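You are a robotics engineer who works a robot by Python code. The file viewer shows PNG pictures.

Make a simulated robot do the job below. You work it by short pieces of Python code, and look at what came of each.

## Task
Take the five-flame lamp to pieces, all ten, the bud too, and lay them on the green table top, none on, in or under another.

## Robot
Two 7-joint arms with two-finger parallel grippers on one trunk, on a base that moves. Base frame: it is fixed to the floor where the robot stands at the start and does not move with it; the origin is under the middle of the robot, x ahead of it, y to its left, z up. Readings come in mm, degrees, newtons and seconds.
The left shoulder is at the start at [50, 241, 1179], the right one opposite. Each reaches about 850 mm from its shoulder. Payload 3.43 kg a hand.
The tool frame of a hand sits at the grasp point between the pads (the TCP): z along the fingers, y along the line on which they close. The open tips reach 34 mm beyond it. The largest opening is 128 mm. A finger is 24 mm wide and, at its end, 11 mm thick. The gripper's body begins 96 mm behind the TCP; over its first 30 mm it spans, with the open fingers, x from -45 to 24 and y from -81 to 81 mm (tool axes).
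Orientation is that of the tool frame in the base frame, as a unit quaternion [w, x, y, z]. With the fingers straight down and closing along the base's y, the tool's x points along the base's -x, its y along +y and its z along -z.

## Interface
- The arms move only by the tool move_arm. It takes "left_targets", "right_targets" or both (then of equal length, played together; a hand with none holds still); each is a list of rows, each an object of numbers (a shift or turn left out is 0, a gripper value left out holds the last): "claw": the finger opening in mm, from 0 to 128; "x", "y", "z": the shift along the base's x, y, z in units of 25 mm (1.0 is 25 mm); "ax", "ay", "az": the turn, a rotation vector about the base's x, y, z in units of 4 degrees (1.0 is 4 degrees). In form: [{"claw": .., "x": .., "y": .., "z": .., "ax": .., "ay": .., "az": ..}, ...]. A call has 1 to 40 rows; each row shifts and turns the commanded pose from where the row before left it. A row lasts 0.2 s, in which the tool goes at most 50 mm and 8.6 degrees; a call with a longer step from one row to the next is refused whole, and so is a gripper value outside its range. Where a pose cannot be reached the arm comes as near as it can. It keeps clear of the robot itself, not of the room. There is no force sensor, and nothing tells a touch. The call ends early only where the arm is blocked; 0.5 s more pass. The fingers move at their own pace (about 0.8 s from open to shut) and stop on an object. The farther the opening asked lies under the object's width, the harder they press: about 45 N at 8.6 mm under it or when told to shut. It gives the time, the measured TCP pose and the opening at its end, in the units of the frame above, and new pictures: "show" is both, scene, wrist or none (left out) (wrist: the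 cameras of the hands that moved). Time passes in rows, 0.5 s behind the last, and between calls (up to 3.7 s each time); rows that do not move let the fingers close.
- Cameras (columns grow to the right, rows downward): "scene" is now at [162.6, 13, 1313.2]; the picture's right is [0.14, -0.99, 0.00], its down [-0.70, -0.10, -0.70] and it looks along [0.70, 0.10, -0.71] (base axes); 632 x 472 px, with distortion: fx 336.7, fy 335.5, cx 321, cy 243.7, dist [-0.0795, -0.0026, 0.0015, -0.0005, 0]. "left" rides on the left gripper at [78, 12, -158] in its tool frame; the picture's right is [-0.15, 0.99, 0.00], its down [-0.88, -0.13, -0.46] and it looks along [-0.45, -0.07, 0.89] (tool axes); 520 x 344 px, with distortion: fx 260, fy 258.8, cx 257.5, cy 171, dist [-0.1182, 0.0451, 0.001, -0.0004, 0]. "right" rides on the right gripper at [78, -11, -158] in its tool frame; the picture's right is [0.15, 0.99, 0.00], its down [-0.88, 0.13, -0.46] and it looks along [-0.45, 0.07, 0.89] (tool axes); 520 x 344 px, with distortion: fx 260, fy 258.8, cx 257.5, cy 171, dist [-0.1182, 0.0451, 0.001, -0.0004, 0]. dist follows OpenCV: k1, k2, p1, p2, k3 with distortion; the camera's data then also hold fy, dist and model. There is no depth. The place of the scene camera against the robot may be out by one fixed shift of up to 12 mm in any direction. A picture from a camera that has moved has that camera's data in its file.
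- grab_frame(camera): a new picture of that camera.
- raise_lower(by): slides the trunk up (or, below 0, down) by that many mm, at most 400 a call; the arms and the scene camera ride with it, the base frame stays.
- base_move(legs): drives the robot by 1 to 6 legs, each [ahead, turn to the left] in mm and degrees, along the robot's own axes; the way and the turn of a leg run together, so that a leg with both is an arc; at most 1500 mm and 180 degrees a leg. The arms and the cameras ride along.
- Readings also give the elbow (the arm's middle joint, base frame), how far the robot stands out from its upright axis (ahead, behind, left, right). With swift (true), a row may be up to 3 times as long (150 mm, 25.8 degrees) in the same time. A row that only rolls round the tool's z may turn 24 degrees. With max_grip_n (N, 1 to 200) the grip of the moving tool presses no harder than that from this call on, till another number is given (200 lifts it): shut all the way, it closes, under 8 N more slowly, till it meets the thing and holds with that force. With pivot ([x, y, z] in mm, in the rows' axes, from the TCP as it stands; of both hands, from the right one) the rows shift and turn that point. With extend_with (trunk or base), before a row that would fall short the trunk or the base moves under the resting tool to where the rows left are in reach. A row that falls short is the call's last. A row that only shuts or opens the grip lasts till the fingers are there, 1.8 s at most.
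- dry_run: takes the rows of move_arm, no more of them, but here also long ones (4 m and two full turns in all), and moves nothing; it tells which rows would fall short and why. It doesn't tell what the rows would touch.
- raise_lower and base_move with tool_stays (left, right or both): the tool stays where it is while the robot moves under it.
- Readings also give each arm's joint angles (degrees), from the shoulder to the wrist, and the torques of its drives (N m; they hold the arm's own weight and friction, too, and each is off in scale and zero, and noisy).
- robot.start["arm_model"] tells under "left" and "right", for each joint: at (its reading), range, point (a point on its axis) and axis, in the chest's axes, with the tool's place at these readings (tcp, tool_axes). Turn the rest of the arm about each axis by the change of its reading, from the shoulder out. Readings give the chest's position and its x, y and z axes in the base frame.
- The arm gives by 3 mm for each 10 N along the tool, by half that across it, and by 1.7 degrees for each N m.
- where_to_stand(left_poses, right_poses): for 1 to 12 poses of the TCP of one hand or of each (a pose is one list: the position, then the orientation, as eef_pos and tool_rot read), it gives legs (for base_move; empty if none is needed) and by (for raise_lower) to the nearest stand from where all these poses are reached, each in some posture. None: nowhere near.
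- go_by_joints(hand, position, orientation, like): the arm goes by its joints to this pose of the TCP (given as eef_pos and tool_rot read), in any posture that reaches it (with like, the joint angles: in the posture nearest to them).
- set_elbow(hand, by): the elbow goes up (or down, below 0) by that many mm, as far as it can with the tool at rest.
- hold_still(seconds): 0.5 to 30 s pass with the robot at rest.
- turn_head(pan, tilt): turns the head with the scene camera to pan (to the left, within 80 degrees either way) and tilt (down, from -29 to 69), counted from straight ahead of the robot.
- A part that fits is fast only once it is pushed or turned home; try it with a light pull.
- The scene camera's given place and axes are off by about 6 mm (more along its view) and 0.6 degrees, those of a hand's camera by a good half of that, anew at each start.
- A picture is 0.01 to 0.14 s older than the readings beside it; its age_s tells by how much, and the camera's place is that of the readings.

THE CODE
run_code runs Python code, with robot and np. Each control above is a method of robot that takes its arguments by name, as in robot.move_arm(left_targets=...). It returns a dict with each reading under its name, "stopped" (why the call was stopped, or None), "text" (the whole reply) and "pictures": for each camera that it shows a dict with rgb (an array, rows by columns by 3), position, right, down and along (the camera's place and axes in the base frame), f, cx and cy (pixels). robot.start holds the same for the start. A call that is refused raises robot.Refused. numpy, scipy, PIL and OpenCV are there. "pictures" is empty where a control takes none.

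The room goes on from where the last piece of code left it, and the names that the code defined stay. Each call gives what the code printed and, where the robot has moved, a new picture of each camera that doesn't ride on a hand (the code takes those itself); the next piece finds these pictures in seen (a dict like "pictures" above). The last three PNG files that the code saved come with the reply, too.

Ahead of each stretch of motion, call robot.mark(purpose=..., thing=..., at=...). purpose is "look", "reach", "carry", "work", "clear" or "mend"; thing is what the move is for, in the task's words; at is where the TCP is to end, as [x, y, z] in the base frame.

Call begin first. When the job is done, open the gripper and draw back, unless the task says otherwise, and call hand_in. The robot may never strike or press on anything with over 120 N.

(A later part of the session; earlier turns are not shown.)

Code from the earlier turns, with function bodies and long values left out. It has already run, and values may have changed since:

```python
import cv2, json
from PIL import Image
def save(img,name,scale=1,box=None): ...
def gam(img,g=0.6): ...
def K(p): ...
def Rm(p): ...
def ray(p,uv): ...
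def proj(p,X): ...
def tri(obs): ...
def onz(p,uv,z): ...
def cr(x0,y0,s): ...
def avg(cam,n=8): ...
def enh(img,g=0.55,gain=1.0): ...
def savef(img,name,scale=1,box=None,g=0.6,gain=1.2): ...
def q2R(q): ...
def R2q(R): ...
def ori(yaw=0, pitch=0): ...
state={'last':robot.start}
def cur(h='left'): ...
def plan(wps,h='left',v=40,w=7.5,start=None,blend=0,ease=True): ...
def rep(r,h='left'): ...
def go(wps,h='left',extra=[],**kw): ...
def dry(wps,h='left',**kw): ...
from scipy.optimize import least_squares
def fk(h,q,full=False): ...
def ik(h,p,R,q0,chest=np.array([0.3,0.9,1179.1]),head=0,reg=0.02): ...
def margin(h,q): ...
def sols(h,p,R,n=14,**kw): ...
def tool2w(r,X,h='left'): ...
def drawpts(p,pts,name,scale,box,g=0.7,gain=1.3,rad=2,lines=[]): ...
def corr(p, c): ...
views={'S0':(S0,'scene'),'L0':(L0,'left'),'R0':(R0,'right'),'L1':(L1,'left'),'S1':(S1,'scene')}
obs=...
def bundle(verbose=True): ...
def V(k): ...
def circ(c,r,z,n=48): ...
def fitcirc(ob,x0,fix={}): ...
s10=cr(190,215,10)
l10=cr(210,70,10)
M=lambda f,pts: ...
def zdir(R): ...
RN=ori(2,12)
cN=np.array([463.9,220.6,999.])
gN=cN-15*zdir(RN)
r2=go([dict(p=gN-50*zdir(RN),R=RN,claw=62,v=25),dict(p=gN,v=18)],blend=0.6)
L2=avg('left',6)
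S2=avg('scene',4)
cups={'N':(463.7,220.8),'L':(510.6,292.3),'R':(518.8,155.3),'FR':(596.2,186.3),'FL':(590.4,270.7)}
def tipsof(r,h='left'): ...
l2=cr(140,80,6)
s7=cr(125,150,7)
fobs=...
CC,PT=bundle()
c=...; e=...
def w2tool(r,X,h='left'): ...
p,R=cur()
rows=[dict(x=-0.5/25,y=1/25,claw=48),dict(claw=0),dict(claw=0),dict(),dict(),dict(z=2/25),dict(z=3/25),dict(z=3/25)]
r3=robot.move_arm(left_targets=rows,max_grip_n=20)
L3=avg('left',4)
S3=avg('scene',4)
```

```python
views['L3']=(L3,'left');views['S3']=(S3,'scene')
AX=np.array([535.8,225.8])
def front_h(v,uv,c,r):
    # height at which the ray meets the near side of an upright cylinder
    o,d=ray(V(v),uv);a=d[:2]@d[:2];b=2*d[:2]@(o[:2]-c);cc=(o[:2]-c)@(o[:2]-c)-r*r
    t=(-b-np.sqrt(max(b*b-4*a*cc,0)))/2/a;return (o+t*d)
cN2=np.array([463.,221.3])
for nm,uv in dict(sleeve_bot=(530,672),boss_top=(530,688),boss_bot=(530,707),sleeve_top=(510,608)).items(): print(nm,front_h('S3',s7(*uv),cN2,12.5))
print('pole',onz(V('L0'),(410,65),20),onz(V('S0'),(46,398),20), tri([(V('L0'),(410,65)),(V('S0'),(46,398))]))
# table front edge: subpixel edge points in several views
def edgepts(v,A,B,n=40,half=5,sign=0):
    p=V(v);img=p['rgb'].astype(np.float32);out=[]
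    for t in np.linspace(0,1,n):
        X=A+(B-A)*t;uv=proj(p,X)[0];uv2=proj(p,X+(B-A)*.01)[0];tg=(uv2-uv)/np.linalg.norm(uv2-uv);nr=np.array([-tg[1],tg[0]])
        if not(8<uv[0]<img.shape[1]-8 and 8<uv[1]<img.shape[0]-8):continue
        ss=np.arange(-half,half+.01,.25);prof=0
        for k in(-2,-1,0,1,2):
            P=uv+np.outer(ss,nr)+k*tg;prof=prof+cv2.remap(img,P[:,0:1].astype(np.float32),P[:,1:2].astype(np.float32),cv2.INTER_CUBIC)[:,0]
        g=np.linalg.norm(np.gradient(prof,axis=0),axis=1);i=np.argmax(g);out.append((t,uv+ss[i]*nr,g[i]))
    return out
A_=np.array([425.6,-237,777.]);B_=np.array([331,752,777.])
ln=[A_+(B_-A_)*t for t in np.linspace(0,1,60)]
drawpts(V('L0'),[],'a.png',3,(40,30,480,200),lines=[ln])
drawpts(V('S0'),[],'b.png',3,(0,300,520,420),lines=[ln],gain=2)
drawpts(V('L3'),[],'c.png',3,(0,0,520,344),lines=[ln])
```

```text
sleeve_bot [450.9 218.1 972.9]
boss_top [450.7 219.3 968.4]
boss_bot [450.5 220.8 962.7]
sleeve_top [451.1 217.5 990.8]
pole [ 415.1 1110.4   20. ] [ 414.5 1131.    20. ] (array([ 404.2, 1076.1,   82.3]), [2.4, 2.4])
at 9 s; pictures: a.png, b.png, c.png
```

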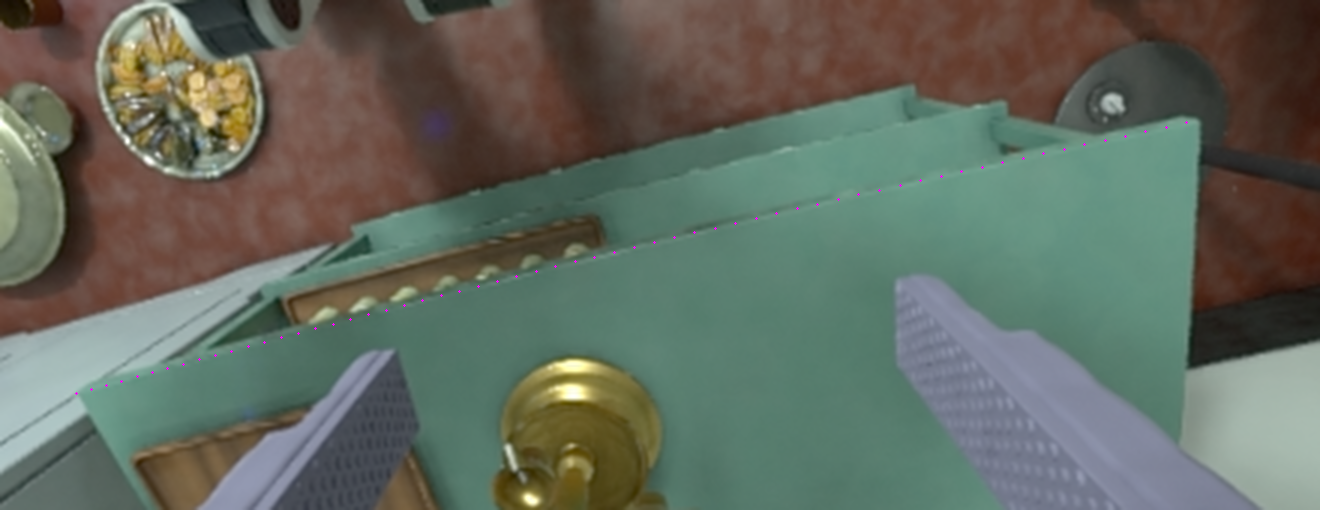

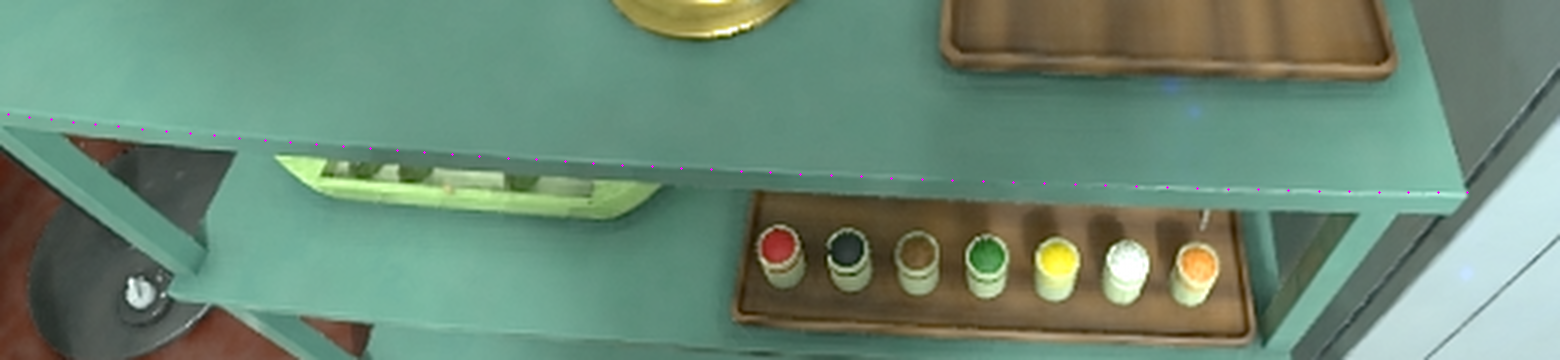

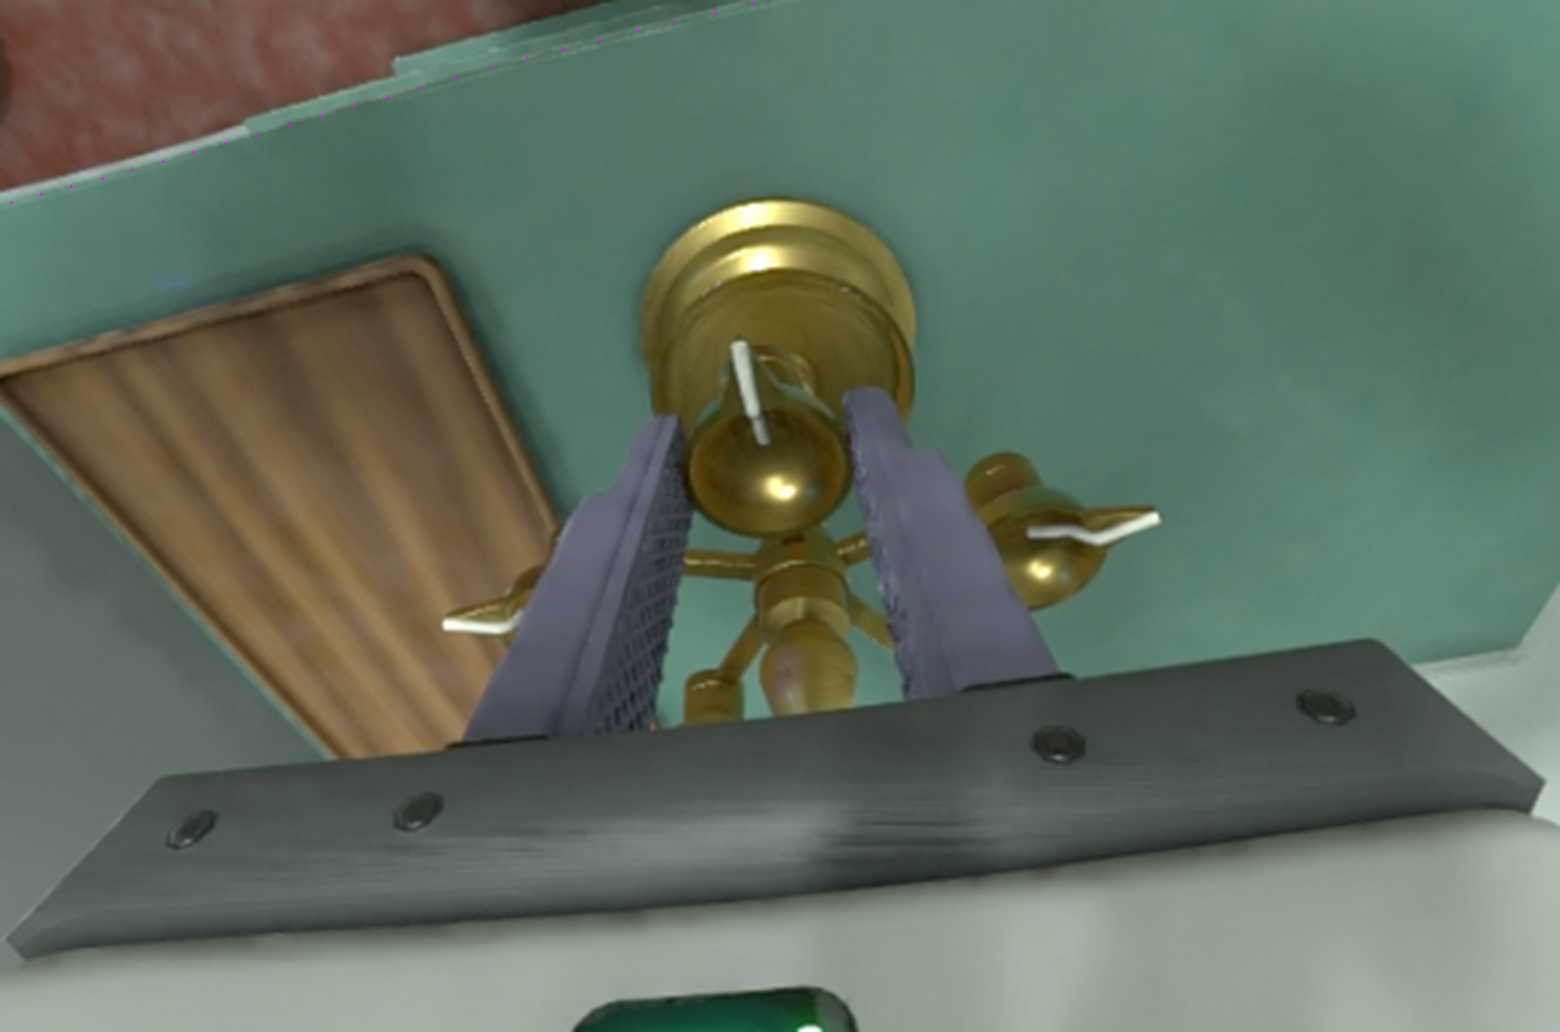

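```python
p,R=cur();Rs=ori(42,11.7)
wps=[dict(p=p+[0,0,14],v=8),dict(p=p+[0,0,34],v=16),dict(p=[430,290,1062],R=ori(12,11.7),v=35),dict(p=[410,600,940],R=ori(38,11.7),v=45),dict(p=[410,670,880],R=Rs,v=35),dict(p=[410,670,843],v=18)]
dry(wps,blend=0.7)
robot.mark(purpose='carry',thing='near cup of the lamp',at=[410,670,824])
r4=go(wps,blend=0.7)
L4=avg('left',6);S4=avg('scene',4);views['L4']=(L4,'left');views['S4']=(S4,'scene')
drawpts(V('L4'),[],'a.png',3,(0,0,520,344),lines=[ln])
savef(S4['rgb'],'b.png',8,(125,150,295,270),g=0.7,gain=2)
```

```text
18 every row is in reach
t 13.7 stopped None left [409.5, 669.8, 842.0] rpy [  0.3 -11.9  41.7] grip 18.4 
  q [81.9, 83.6, -101.9, 70.4, -90.5, 60.7, -149.7] 
  tau [6.88, 1.53, 6.23, -0.74, -0.12, -0.13, 0.02] elbow [103.3, 546.7, 1171.2] chest [0.7, 0.4, 1180.1]
Traceback (most recent call last):
  File "code17", line 8, in <module>
    drawpts(V('L4'),[],'a.png',3,(0,0,520,344),lines=[ln])
    ~~~~~~~^^^^^^^^^^^^^^^^^^^^^^^^^^^^^^^^^^^^^^^^^^^^^^^
  File "code10", line 10, in drawpts
    for u,v in f(ln): cv2.circle(im,(int(round(u)),int(round(v))),1,(255,0,255),-1)
                      ~~~~~~~~~~^^^^^^^^^^^^^^^^^^^^^^^^^^^^^^^^^^^^^^^^^^^^^^^^^^^
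cv2.error: OpenCV(4.12.0) :-1: error: (-5:Bad argument) in function 'circle'
> Overload resolution failed:
>  - Can't parse 'center'. Sequence item with index 0 has a wrong type
>  - Can't parse 'center'. Sequence item with index 0 has a wrong type
at 14 s; pictures: scene
```

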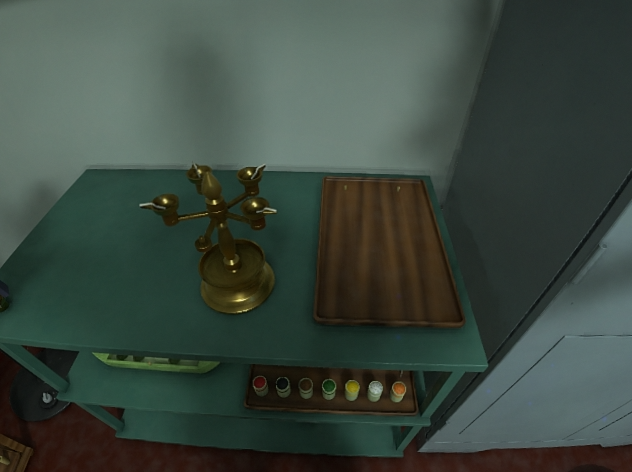

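```python
def drawpts(p,pts,name,scale,box,g=0.7,gain=1.3,rad=2,lines=[]):
    img=p['rgb'][box[1]:box[3],box[0]:box[2]].astype(float)
    im=np.clip(cv2.resize(enh(img,g,gain),None,fx=scale,fy=scale,interpolation=cv2.INTER_LANCZOS4),0,255).astype(np.uint8).copy()
    def f(X):
        X=np.array(X,float);Xc=(X-p['position'])@Rm(p).T;ok=(Xc[:,2]>10)&(np.linalg.norm(Xc[:,:2],axis=1)<1.6*Xc[:,2])
        return ((proj(p,X[ok])-box[:2]+.5)*scale-.5) if ok.any() else []
    if len(pts):
        for u,v in f(pts): cv2.circle(im,(int(round(u)),int(round(v))),rad,(255,0,0),-1)
    for ln_ in lines:
        for u,v in f(ln_): cv2.circle(im,(int(round(u)),int(round(v))),1,(255,0,255),-1)
    Image.fromarray(im).save(name)
drawpts(V('L4'),[],'a.png',3,(0,0,520,344),lines=[ln])
savef(S4['rgb'],'b.png',8,(125,150,295,270),g=0.7,gain=2)
savef(L4['rgb'],'c.png',9,(190,100,330,220),g=0.7,gain=1.4)
```

```text
at 14 s; pictures: a.png, b.png, c.png
```

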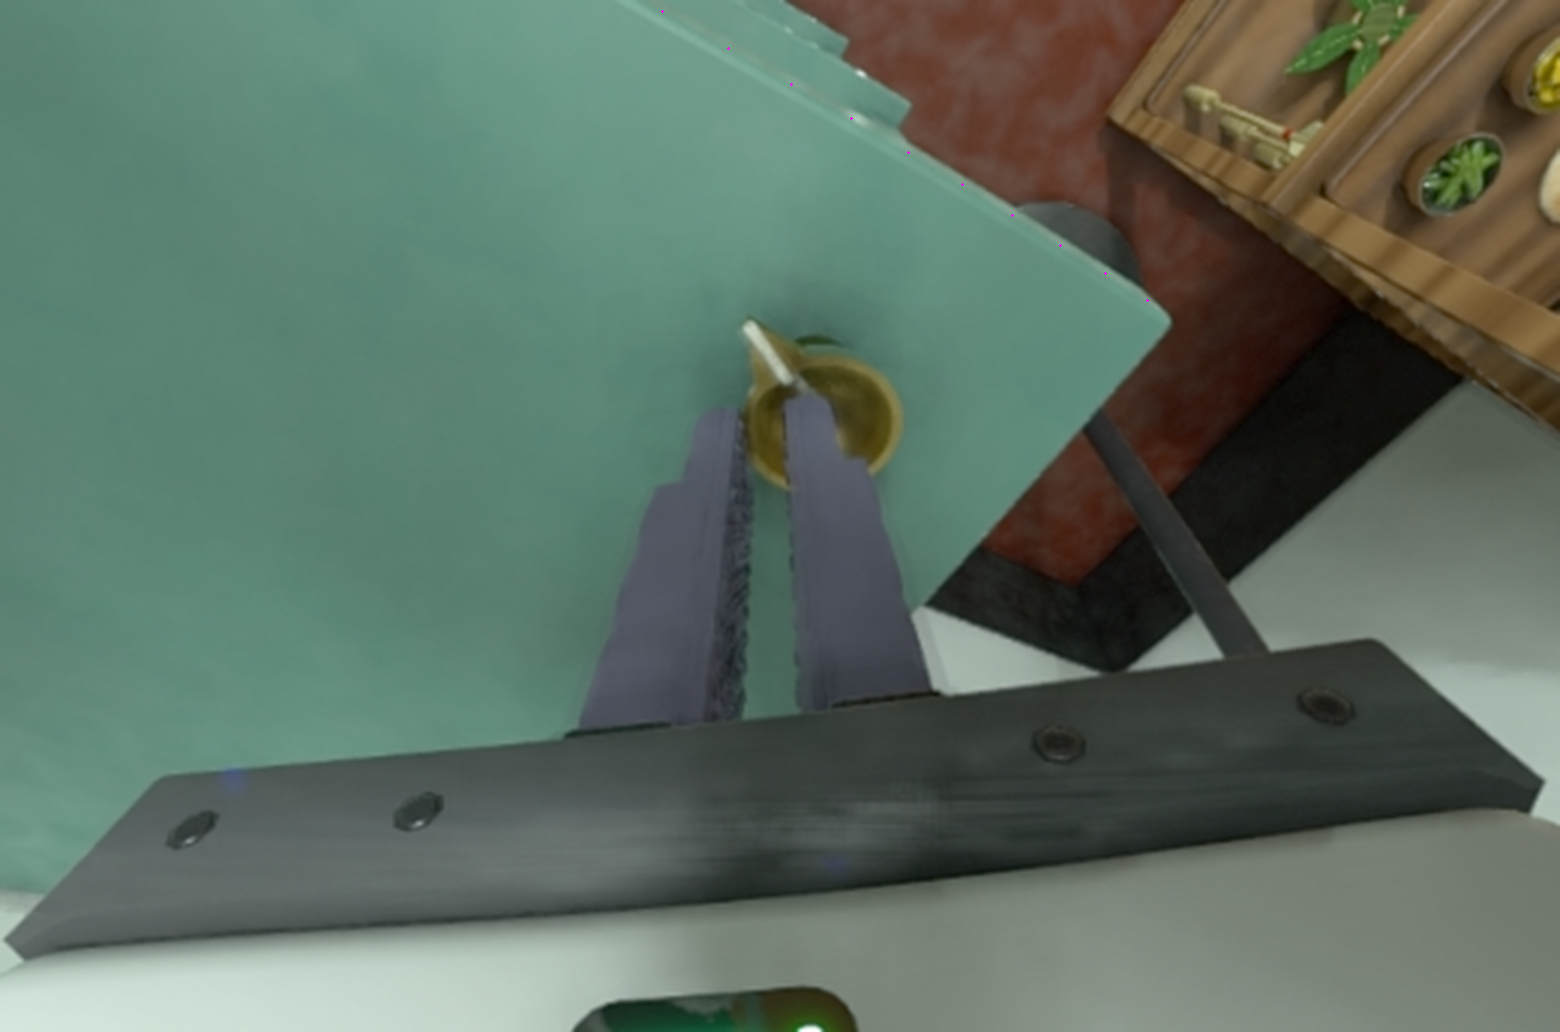

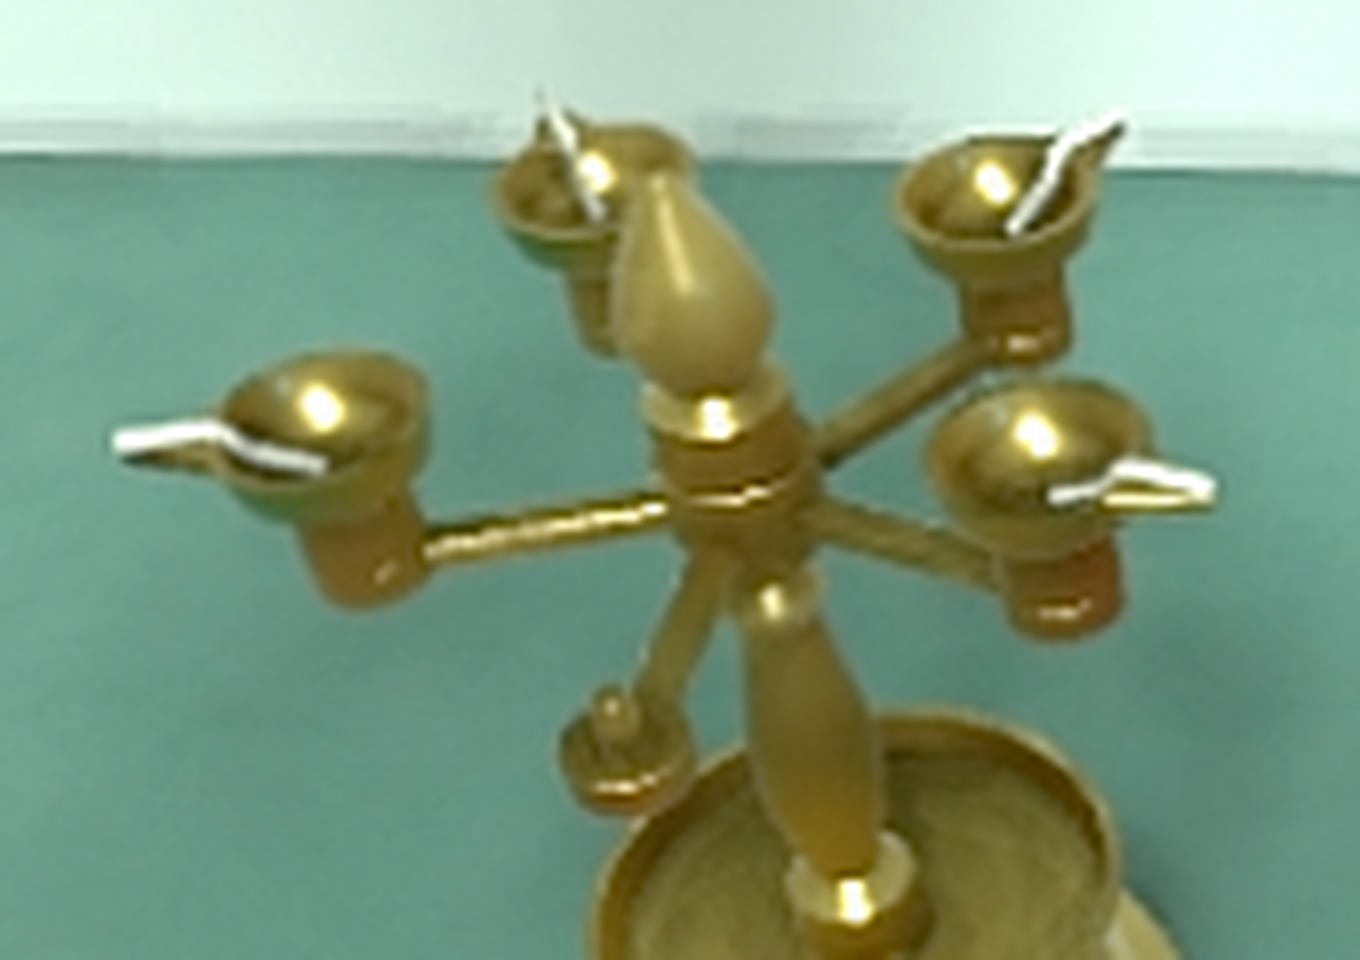

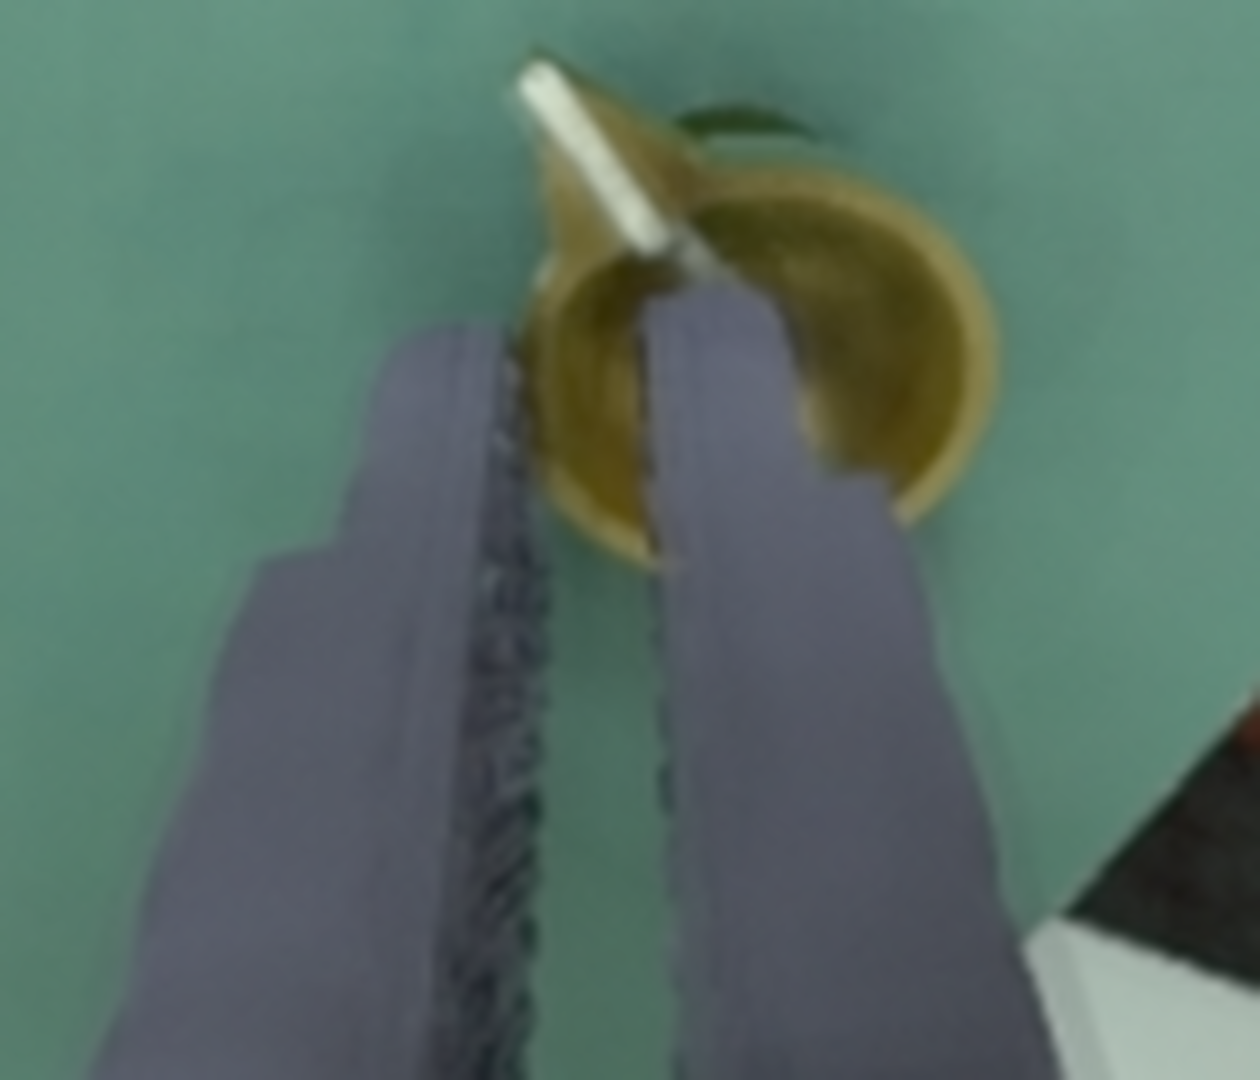

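```python
rr=robot.grab_frame(camera='left');print(rr['text'])
l4=cr(190,100,9)
c,e=fitcirc({'L4':M(l4,[(1000,365),(985,285),(930,215),(850,175),(780,168),(985,445),(940,500),(900,525),(660,570),(600,548),(550,500),(520,380)])},[420,680,812,20],{3:20.7});print(c,e,w2tool(r4,c[:3]))
# free tilt
def fit3(v,uvs,x0,r):
    rays=[ray(V(v),uv) for uv in uvs]
    def f(x):
        n=np.array([x[3],x[4],1]);n/=np.linalg.norm(n)
        return np.array([np.linalg.norm(o+d*((x[:3]-o)@n)/(d@n)-x[:3])-r for o,d in rays])
    s=least_squares(f,np.r_[x0,0,0]);return s.x[:3],np.degrees(s.x[3:]),np.abs(s.fun).max()
print(fit3('L4',M(l4,[(1000,365),(985,285),(930,215),(850,175),(780,168),(985,445),(940,500),(900,525),(660,570),(600,548),(550,500),(520,380)]),c[:3],20.7))
print(tipsof(r4))
savef(S4['rgb'],'a.png',14,(0,255,50,335),g=0.7,gain=2)
print('corner',tri([(V('L4'),cr(0,0,3)(1172,320)),(V('L0'),cr(40,30,3)(1199,119))]))
```

```text
taken
[400.5 681.5 814.9  20.7] 0.8 [ 4.5 14.6 26.9]
(array([400.3, 681.9, 815.1]), array([-1.6,  3.7]), np.float64(0.5555093202884258))
[[429.7 674.1 812.6]
 [415.9 689.6 812.7]
 [412.9 659.1 807.9]
 [399.1 674.6 808. ]]
corner (array([330.6, 765.2, 773.7]), [0.6, 0.6])
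at 14 s; pictures: a.png
```

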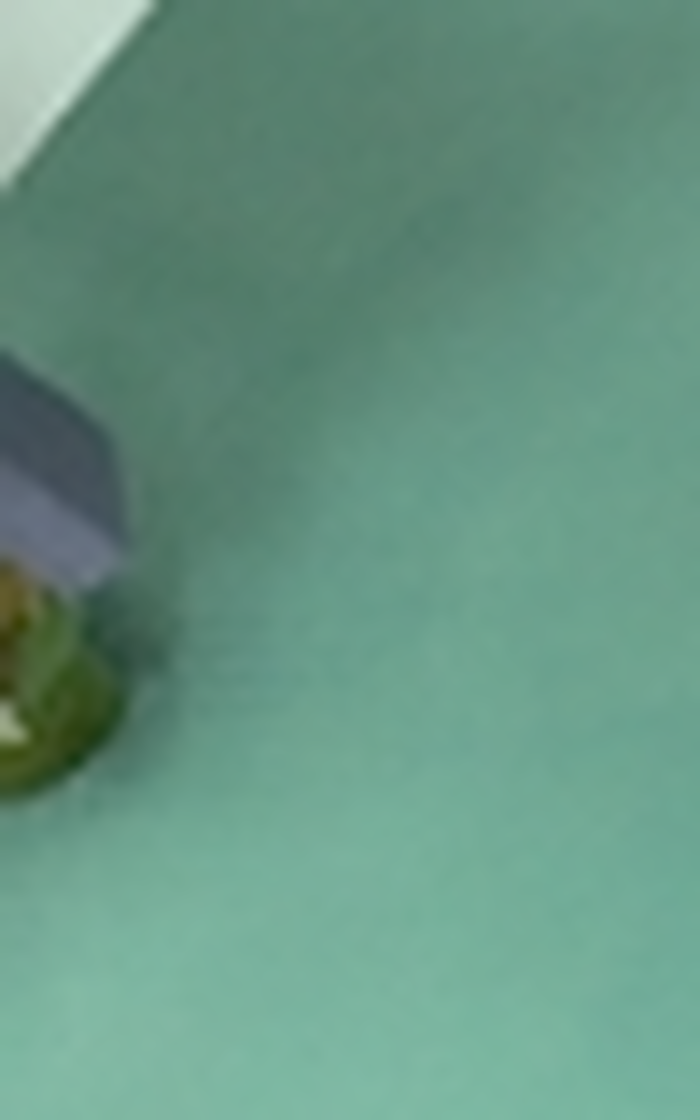

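```python
def ortho(p,z,xr,yr,st=1.5):
    xs=np.arange(*xr,st);ys=np.arange(*yr,st);X,Y=np.meshgrid(xs,ys,indexing='ij')
    uv=proj(p,np.c_[X.ravel(),Y.ravel(),np.full(X.size,z)]).reshape(X.shape+(2,)).astype(np.float32)
    return cv2.remap(p['rgb'].astype(np.float32),uv[...,0],uv[...,1],cv2.INTER_CUBIC,borderValue=0)
def hp(im,s1=2,s2=10):
    g=np.log(im[...,1]+5);return cv2.GaussianBlur(g,(0,0),s1)-cv2.GaussianBlur(g,(0,0),s2)
L4b=avg('left',16);views['L4']=(L4b,'left')
ims=[hp(ortho(V(v),779,(380,700),(380,740))) for v in('L4','L3','L1','S0')]
Image.fromarray(np.clip(128+np.hstack(ims)*9000,0,255).astype(np.uint8)).resize((1600,356)).save('a.png')
for v in('L3','L1','S0','L2'):
    out=[]
    for z in np.arange(766,794,2):
        a=hp(ortho(V('L4'),z,(420,640),(400,610)))[15:-15,15:-15];b=hp(ortho(V(v),z,(420,640),(400,610)))[15:-15,15:-15]
        out.append(round(float(np.corrcoef(a.ravel(),b.ravel())[0,1]),2))
    print(v,dict(zip(range(766,794,2),out)))
```

```text
code20:7: RuntimeWarning: invalid value encountered in log
  g=np.log(im[...,1]+5);return cv2.GaussianBlur(g,(0,0),s1)-cv2.GaussianBlur(g,(0,0),s2)
code20:10: RuntimeWarning: invalid value encountered in cast
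  Image.fromarray(np.clip(128+np.hstack(ims)*9000,0,255).astype(np.uint8)).resize((1600,356)).save('a.png')
L3 {766: nan, 768: nan, 770: nan, 772: nan, 774: nan, 776: nan, 778: nan, 780: nan, 782: nan, 784: nan, 786: nan, 788: nan, 790: nan, 792: nan}
L1 {766: nan, 768: nan, 770: nan, 772: nan, 774: nan, 776: nan, 778: nan, 780: nan, 782: nan, 784: nan, 786: nan, 788: nan, 790: nan, 792: nan}
S0 {766: nan, 768: nan, 770: nan, 772: nan, 774: nan, 776: nan, 778: nan, 780: nan, 782: nan, 784: nan, 786: nan, 788: nan, 790: nan, 792: nan}
L2 {766: nan, 768: nan, 770: nan, 772: nan, 774: nan, 776: nan, 778: nan, 780: nan, 782: nan, 784: nan, 786: nan, 788: nan, 790: nan, 792: nan}
at 14 s; pictures: a.png
```

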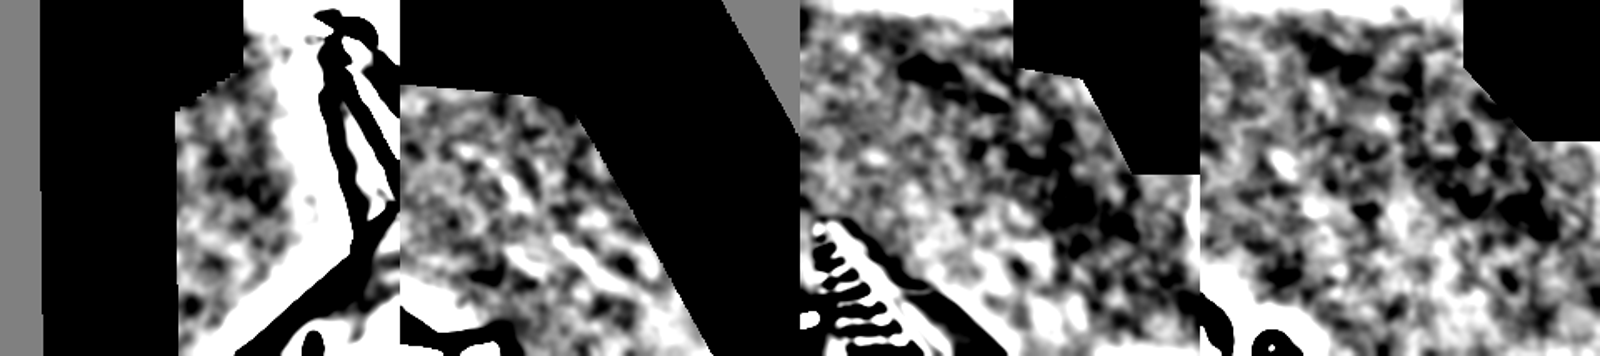

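```python
NL=np.array([330.6,763,777.]);FLc=np.array([884,815,777.]);NR=np.array([425.6,-237,777.])
def edge_obs(v,A,B,t0,t1,n=12,half=5):
    o=edgepts(v,A+(B-A)*t0,A+(B-A)*t1,n,half);return [u for t,u,g in o]
E={'left':{'L4':edge_obs('L4',NL,FLc,0.02,0.2),'L0':edge_obs('L0',NL,FLc,0.08,0.5),'L1':edge_obs('L1',NL,FLc,0.5,0.95),'S0':edge_obs('S0',NL,FLc,0.35,0.95),'S4':edge_obs('S4',NL,FLc,0.35,0.95)}}
for v,uvs in E['left'].items():
    print(v,len(uvs))
    for z in (772,780):
        P=np.array([onz(V(v),uv,z) for uv in uvs]);d=P[:,1]-(763+0.096*(P[:,0]-330.6));print('   z',z,np.median(d).round(1),np.round(d,0))
```

```text
L4 12
   z 772 4.7 [5. 5. 5. 5. 5. 5. 5. 5. 5. 5. 5. 5.]
   z 780 -1.3 [-1. -1. -1. -1. -1. -1. -1. -1. -1. -1. -1. -1.]
L0 12
   z 772 3.0 [3. 4. 3. 4. 3. 4. 3. 3. 2. 2. 3. 2.]
   z 780 -2.3 [-2. -1. -2. -2. -2. -2. -2. -2. -3. -3. -2. -3.]
L1 11
   z 772 4.5 [6. 5. 5. 5. 5. 4. 4. 4. 4. 3. 3.]
   z 780 -4.0 [-3. -3. -3. -3. -4. -4. -4. -4. -4. -5. -5.]
S0 12
   z 772 13.4 [14. 13. 14. 13. 13. 13. 14. 14. 14. 13. 13. 13.]
   z 780 2.1 [3. 2. 3. 2. 2. 2. 2. 2. 2. 1. 2. 2.]
S4 12
   z 772 12.7 [14. 13. 13. 13. 12. 12. 13. 13. 13. 13. 13. 12.]
   z 780 1.5 [3. 2. 2. 2. 1. 1. 2. 1. 1. 1. 2. 0.]
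at 14 s; pictures: none, as the robot has not moved
```

```python
p,R=cur()
robot.mark(purpose='mend',thing='near cup of the lamp',at=(p+[0,0,-3]).tolist())
r5=robot.move_arm(left_targets=[dict(z=-1.5/25),dict(z=-1.5/25)]);state['last']=r5;rep(r5)
L5=avg('left',6);S5=avg('scene',4);views['L5']=(L5,'left');views['S5']=(S5,'scene')
savef(L5['rgb'],'a.png',9,(190,100,330,220),g=0.7,gain=1.4)
savef(np.hstack([S4['rgb'][255:335,0:40],S5['rgb'][255:335,0:40]]),'b.png',12,None,g=0.7,gain=2)
```

```text
t 15.3 stopped None left [409.1, 668.7, 842.5] rpy [ -0.1 -11.8  41.8] grip 1.7 
  q [81.7, 83.5, -101.7, 70.0, -90.0, 60.5, -150.0] 
  tau [5.57, 2.44, 4.65, -0.64, 0.15, -0.17, -0.08] elbow [103.6, 546.9, 1169.1] chest [-1.6, -0.7, 1182.4]
at 15 s; pictures: scene, a.png, b.png
```

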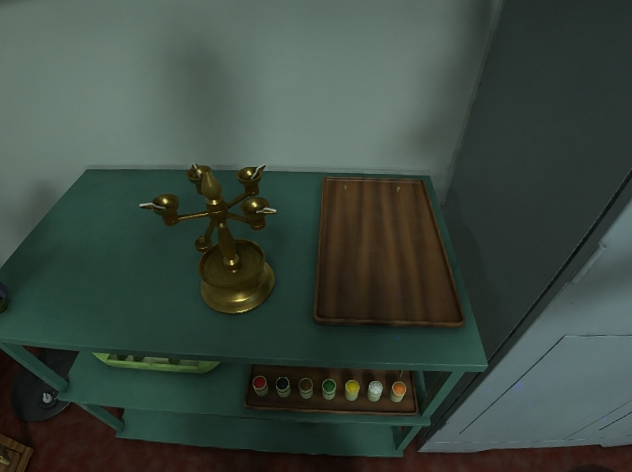

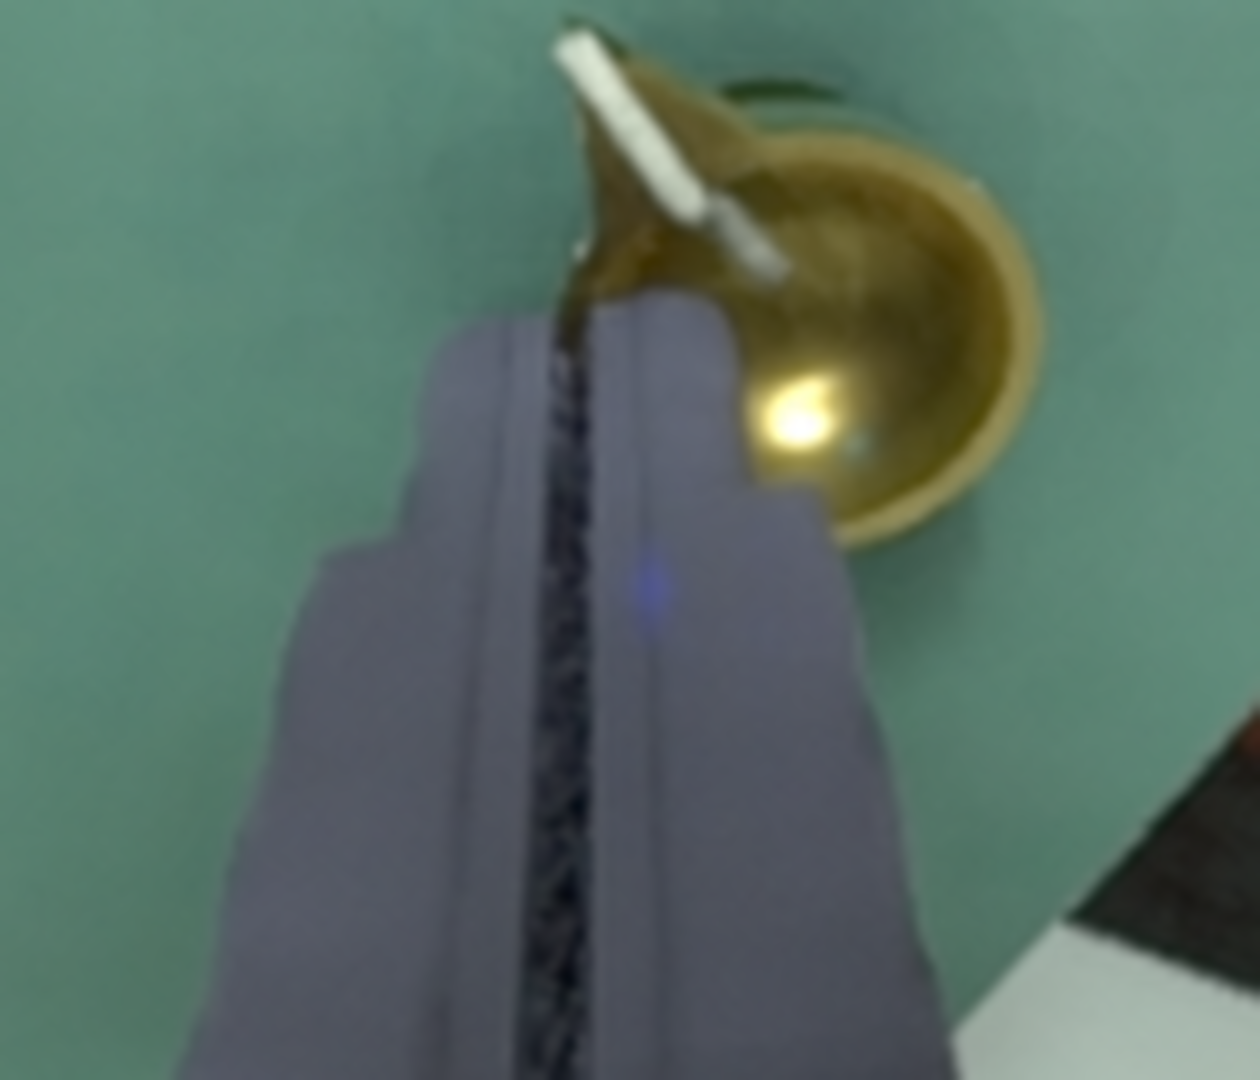

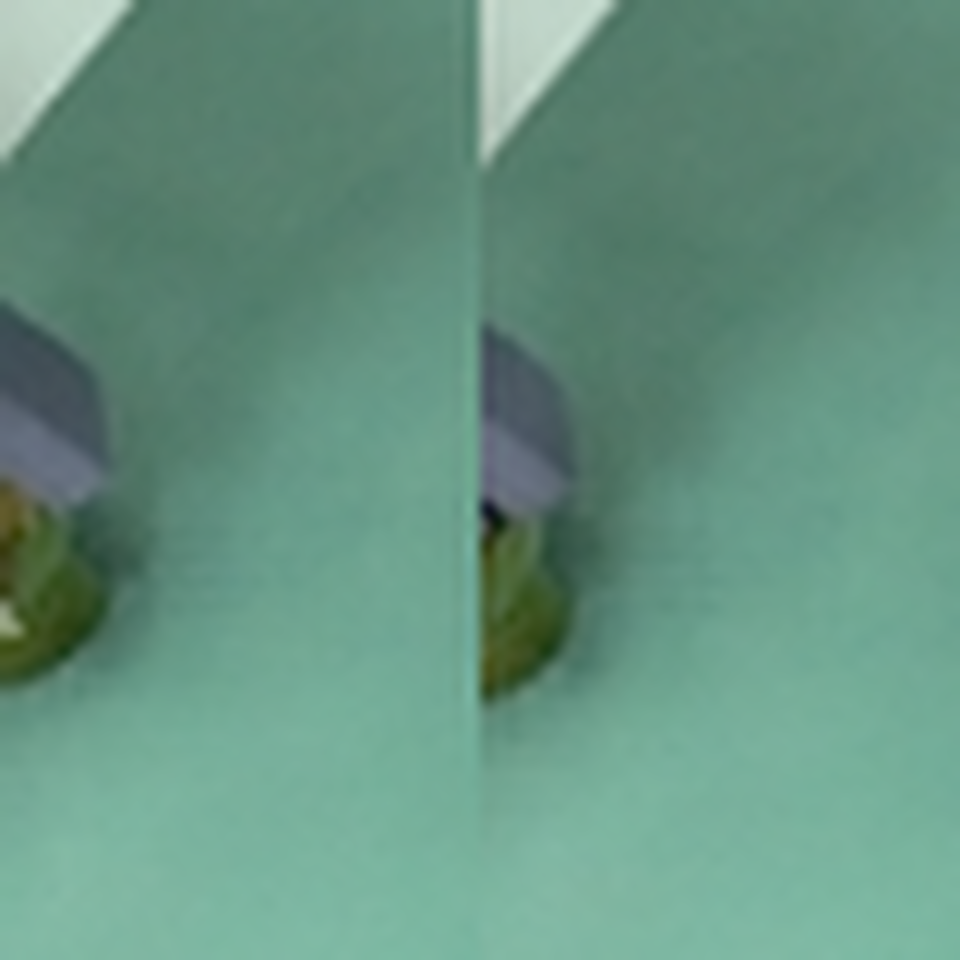

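```python
p,R=cur()
robot.mark(purpose='clear',thing='near cup of the lamp',at=(p+[0,-15,75]).tolist())
rows=[dict(claw=16,z=1/25),dict(),dict(z=2/25),dict(z=8/25),dict(z=14/25),dict(z=22/25,y=-3/25,claw=60),dict(z=28/25,y=-12/25)]
r6=robot.move_arm(left_targets=rows);state['last']=r6;rep(r6)
L6=avg('left',6);S6=avg('scene',4);views['L6']=(L6,'left');views['S6']=(S6,'scene')
savef(L6['rgb'],'a.png',9,(200,60,340,180),g=0.7,gain=1.4)
```

```text
t 17.3 stopped None left [410.8, 654.7, 914.9] rpy [ -0.1 -11.9  41.8] grip 60.0 
  q [88.1, 87.5, -94.6, 77.4, -95.1, 73.4, -147.0] 
  tau [6.21, 0.39, 6.18, -0.49, 0.01, -0.18, -0.09] elbow [84.8, 552.2, 1180.4] chest [0.0, -0.0, 1180.8]
at 17 s; pictures: scene, a.png
```

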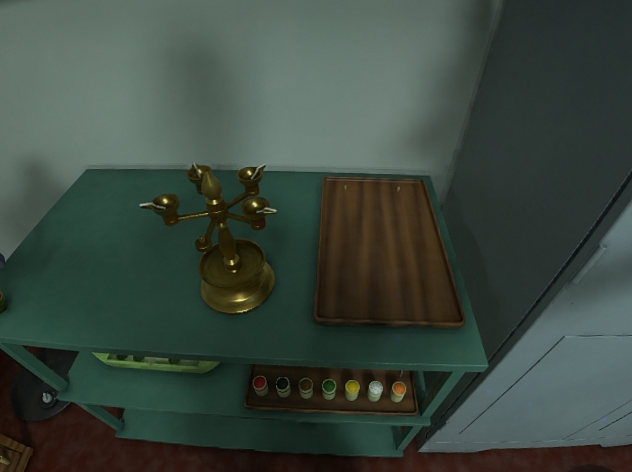

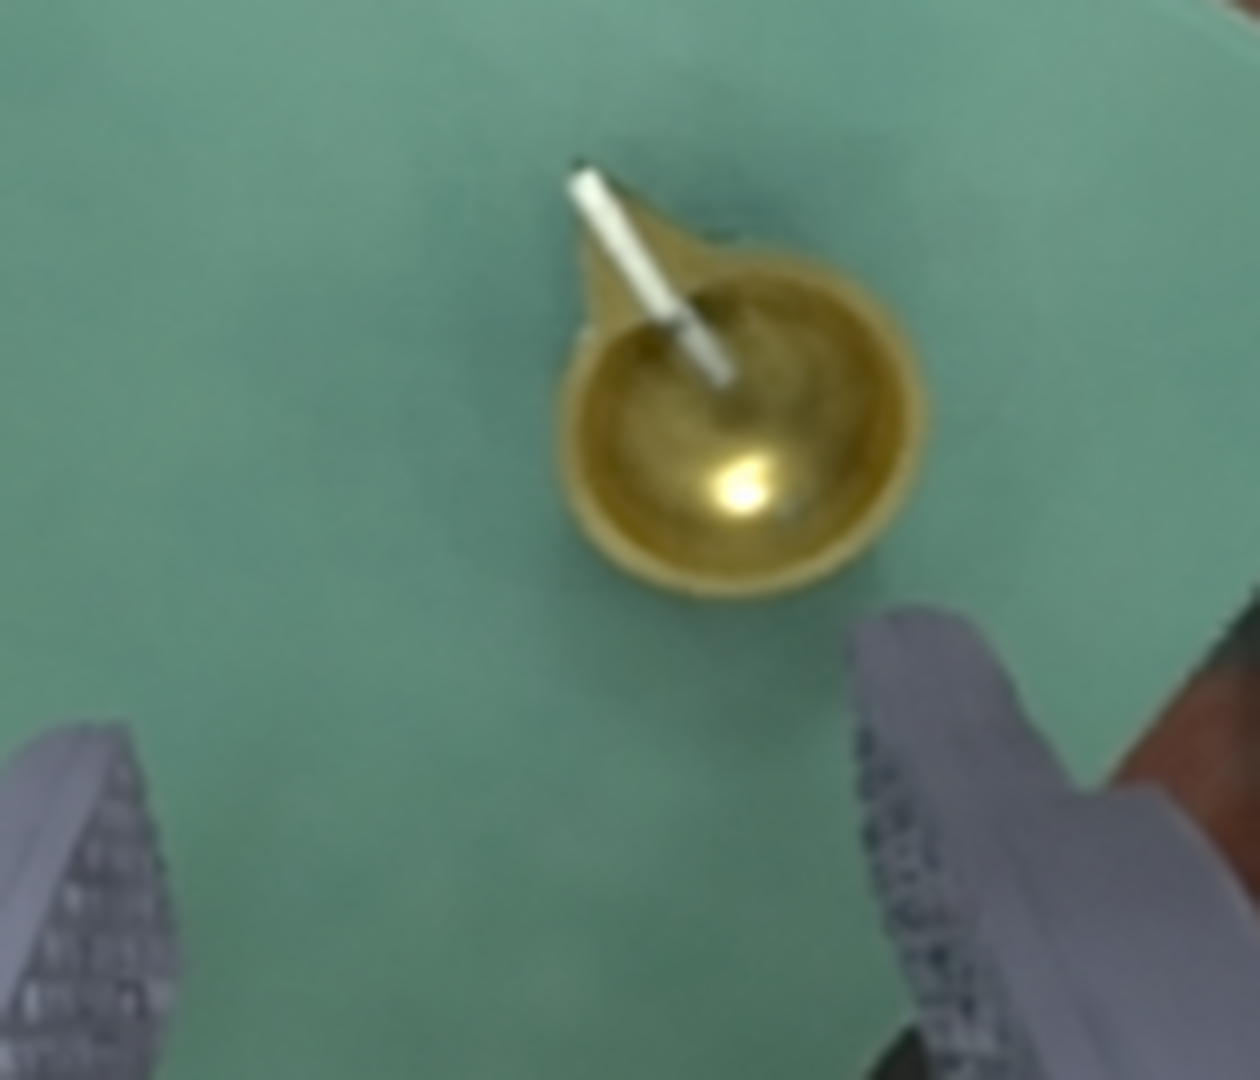

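```python
l6=cr(200,60,9)
print(tri([(V('L5'),l4(575,45)),(V('L6'),l6(585,182))]),tri([(V('L5'),l4(778,270)),(V('L6'),l6(727,377))]))
P6=M(l6,[(558,430),(575,505),(640,572),(730,599),(820,575),(895,505),(927,415),(905,325),(840,268),(770,250)])
P5=M(l4,[(1044,335),(1025,250),(970,185),(890,145),(820,134),(1025,425),(965,495),(900,533),(850,547)])
print(fitcirc({'L5':P5,'L6':P6},[400,685,812,20.7]))
for r_ in (20.5,21,21.5):
    print(r_,fitcirc({'L6':P6},[400,685,812,r_],{3:r_})[0],fitcirc({'L5':P5},[400,685,812,r_],{3:r_})[0],fitcirc({'L2':M(l2,[(526,460),(560,540),(620,580),(700,596),(790,572),(850,515),(872,450),(850,380),(548,385)])},[464,220,1001,20],{3:r_})[0])
print(PT['wN'],PT['iN'])
```

```text
(array([385.2, 652. , 810.1]), [1.0, 1.0]) (array([400.7, 685.1, 790.1]), [0.7, 0.7])
(array([400.1, 685.4, 806.4,  21.4]), np.float64(0.7))
20.5 [396.5 681.4 817.6  20.5] [396.6 680.9 815.4  20.5] [ 461.4  221.8 1001.6   20.5]
21 [398.3 683.6 811.8  21. ] [398.4 682.7 811.3  21. ] [464.  221.6 997.9  21. ]
21.5 [400.1 685.7 806.   21.5] [400.2 684.5 807.3  21.5] [466.5 221.5 994.3  21.5]
[428.6 219.1 999.6] [461.5 221.  987.6]
at 17 s; pictures: none, as the robot has not moved
```

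```python
AX=np.array([535.7,225.9])
def cupc(k): a=np.radians(39.9+72*k);return AX+72*np.array([np.cos(a),np.sin(a)])
cups={'FL':cupc(0),'L':cupc(1),'N':cupc(2),'R':cupc(3),'FR':cupc(4)}
RL=ori(92,0);gL=np.r_[cups['L'],1002.5]
wps=[dict(p=[480,400,1060],R=ori(80,2),claw=58,v=42),dict(p=gL+[0,6,58],R=RL,v=36),dict(p=gL+[0,0,38],v=22),dict(p=gL,v=16)]
dry(wps,blend=0.6)
robot.mark(purpose='reach',thing='left cup of the lamp',at=gL.tolist())
r7=go(wps,blend=0.6)
L7=avg('left',6);S7=avg('scene',3);views['L7']=(L7,'left');views['S7']=(S7,'scene')
drawpts(V('L7'),list(tipsof(r7))+[PT[k] for k in PT if k[0] in 'wib'],'a.png',6,(140,70,390,250),lines=[circ(c,21,998) for c in cups.values()])
```

```text
14 every row is in reach
t 20.5 stopped None left [509.4, 292.3, 1003.9] rpy [ 0.1 -0.1 91.9] grip 57.4 
  q [95.6, 49.5, -87.9, 88.2, -86.5, 96.5, -49.1] 
  tau [13.18, 0.1, 6.46, -0.04, 0.02, -0.07, -0.03] elbow [266.0, 464.4, 1203.2] chest [-0.5, -1.1, 1182.6]
at 21 s; pictures: scene, a.png
```

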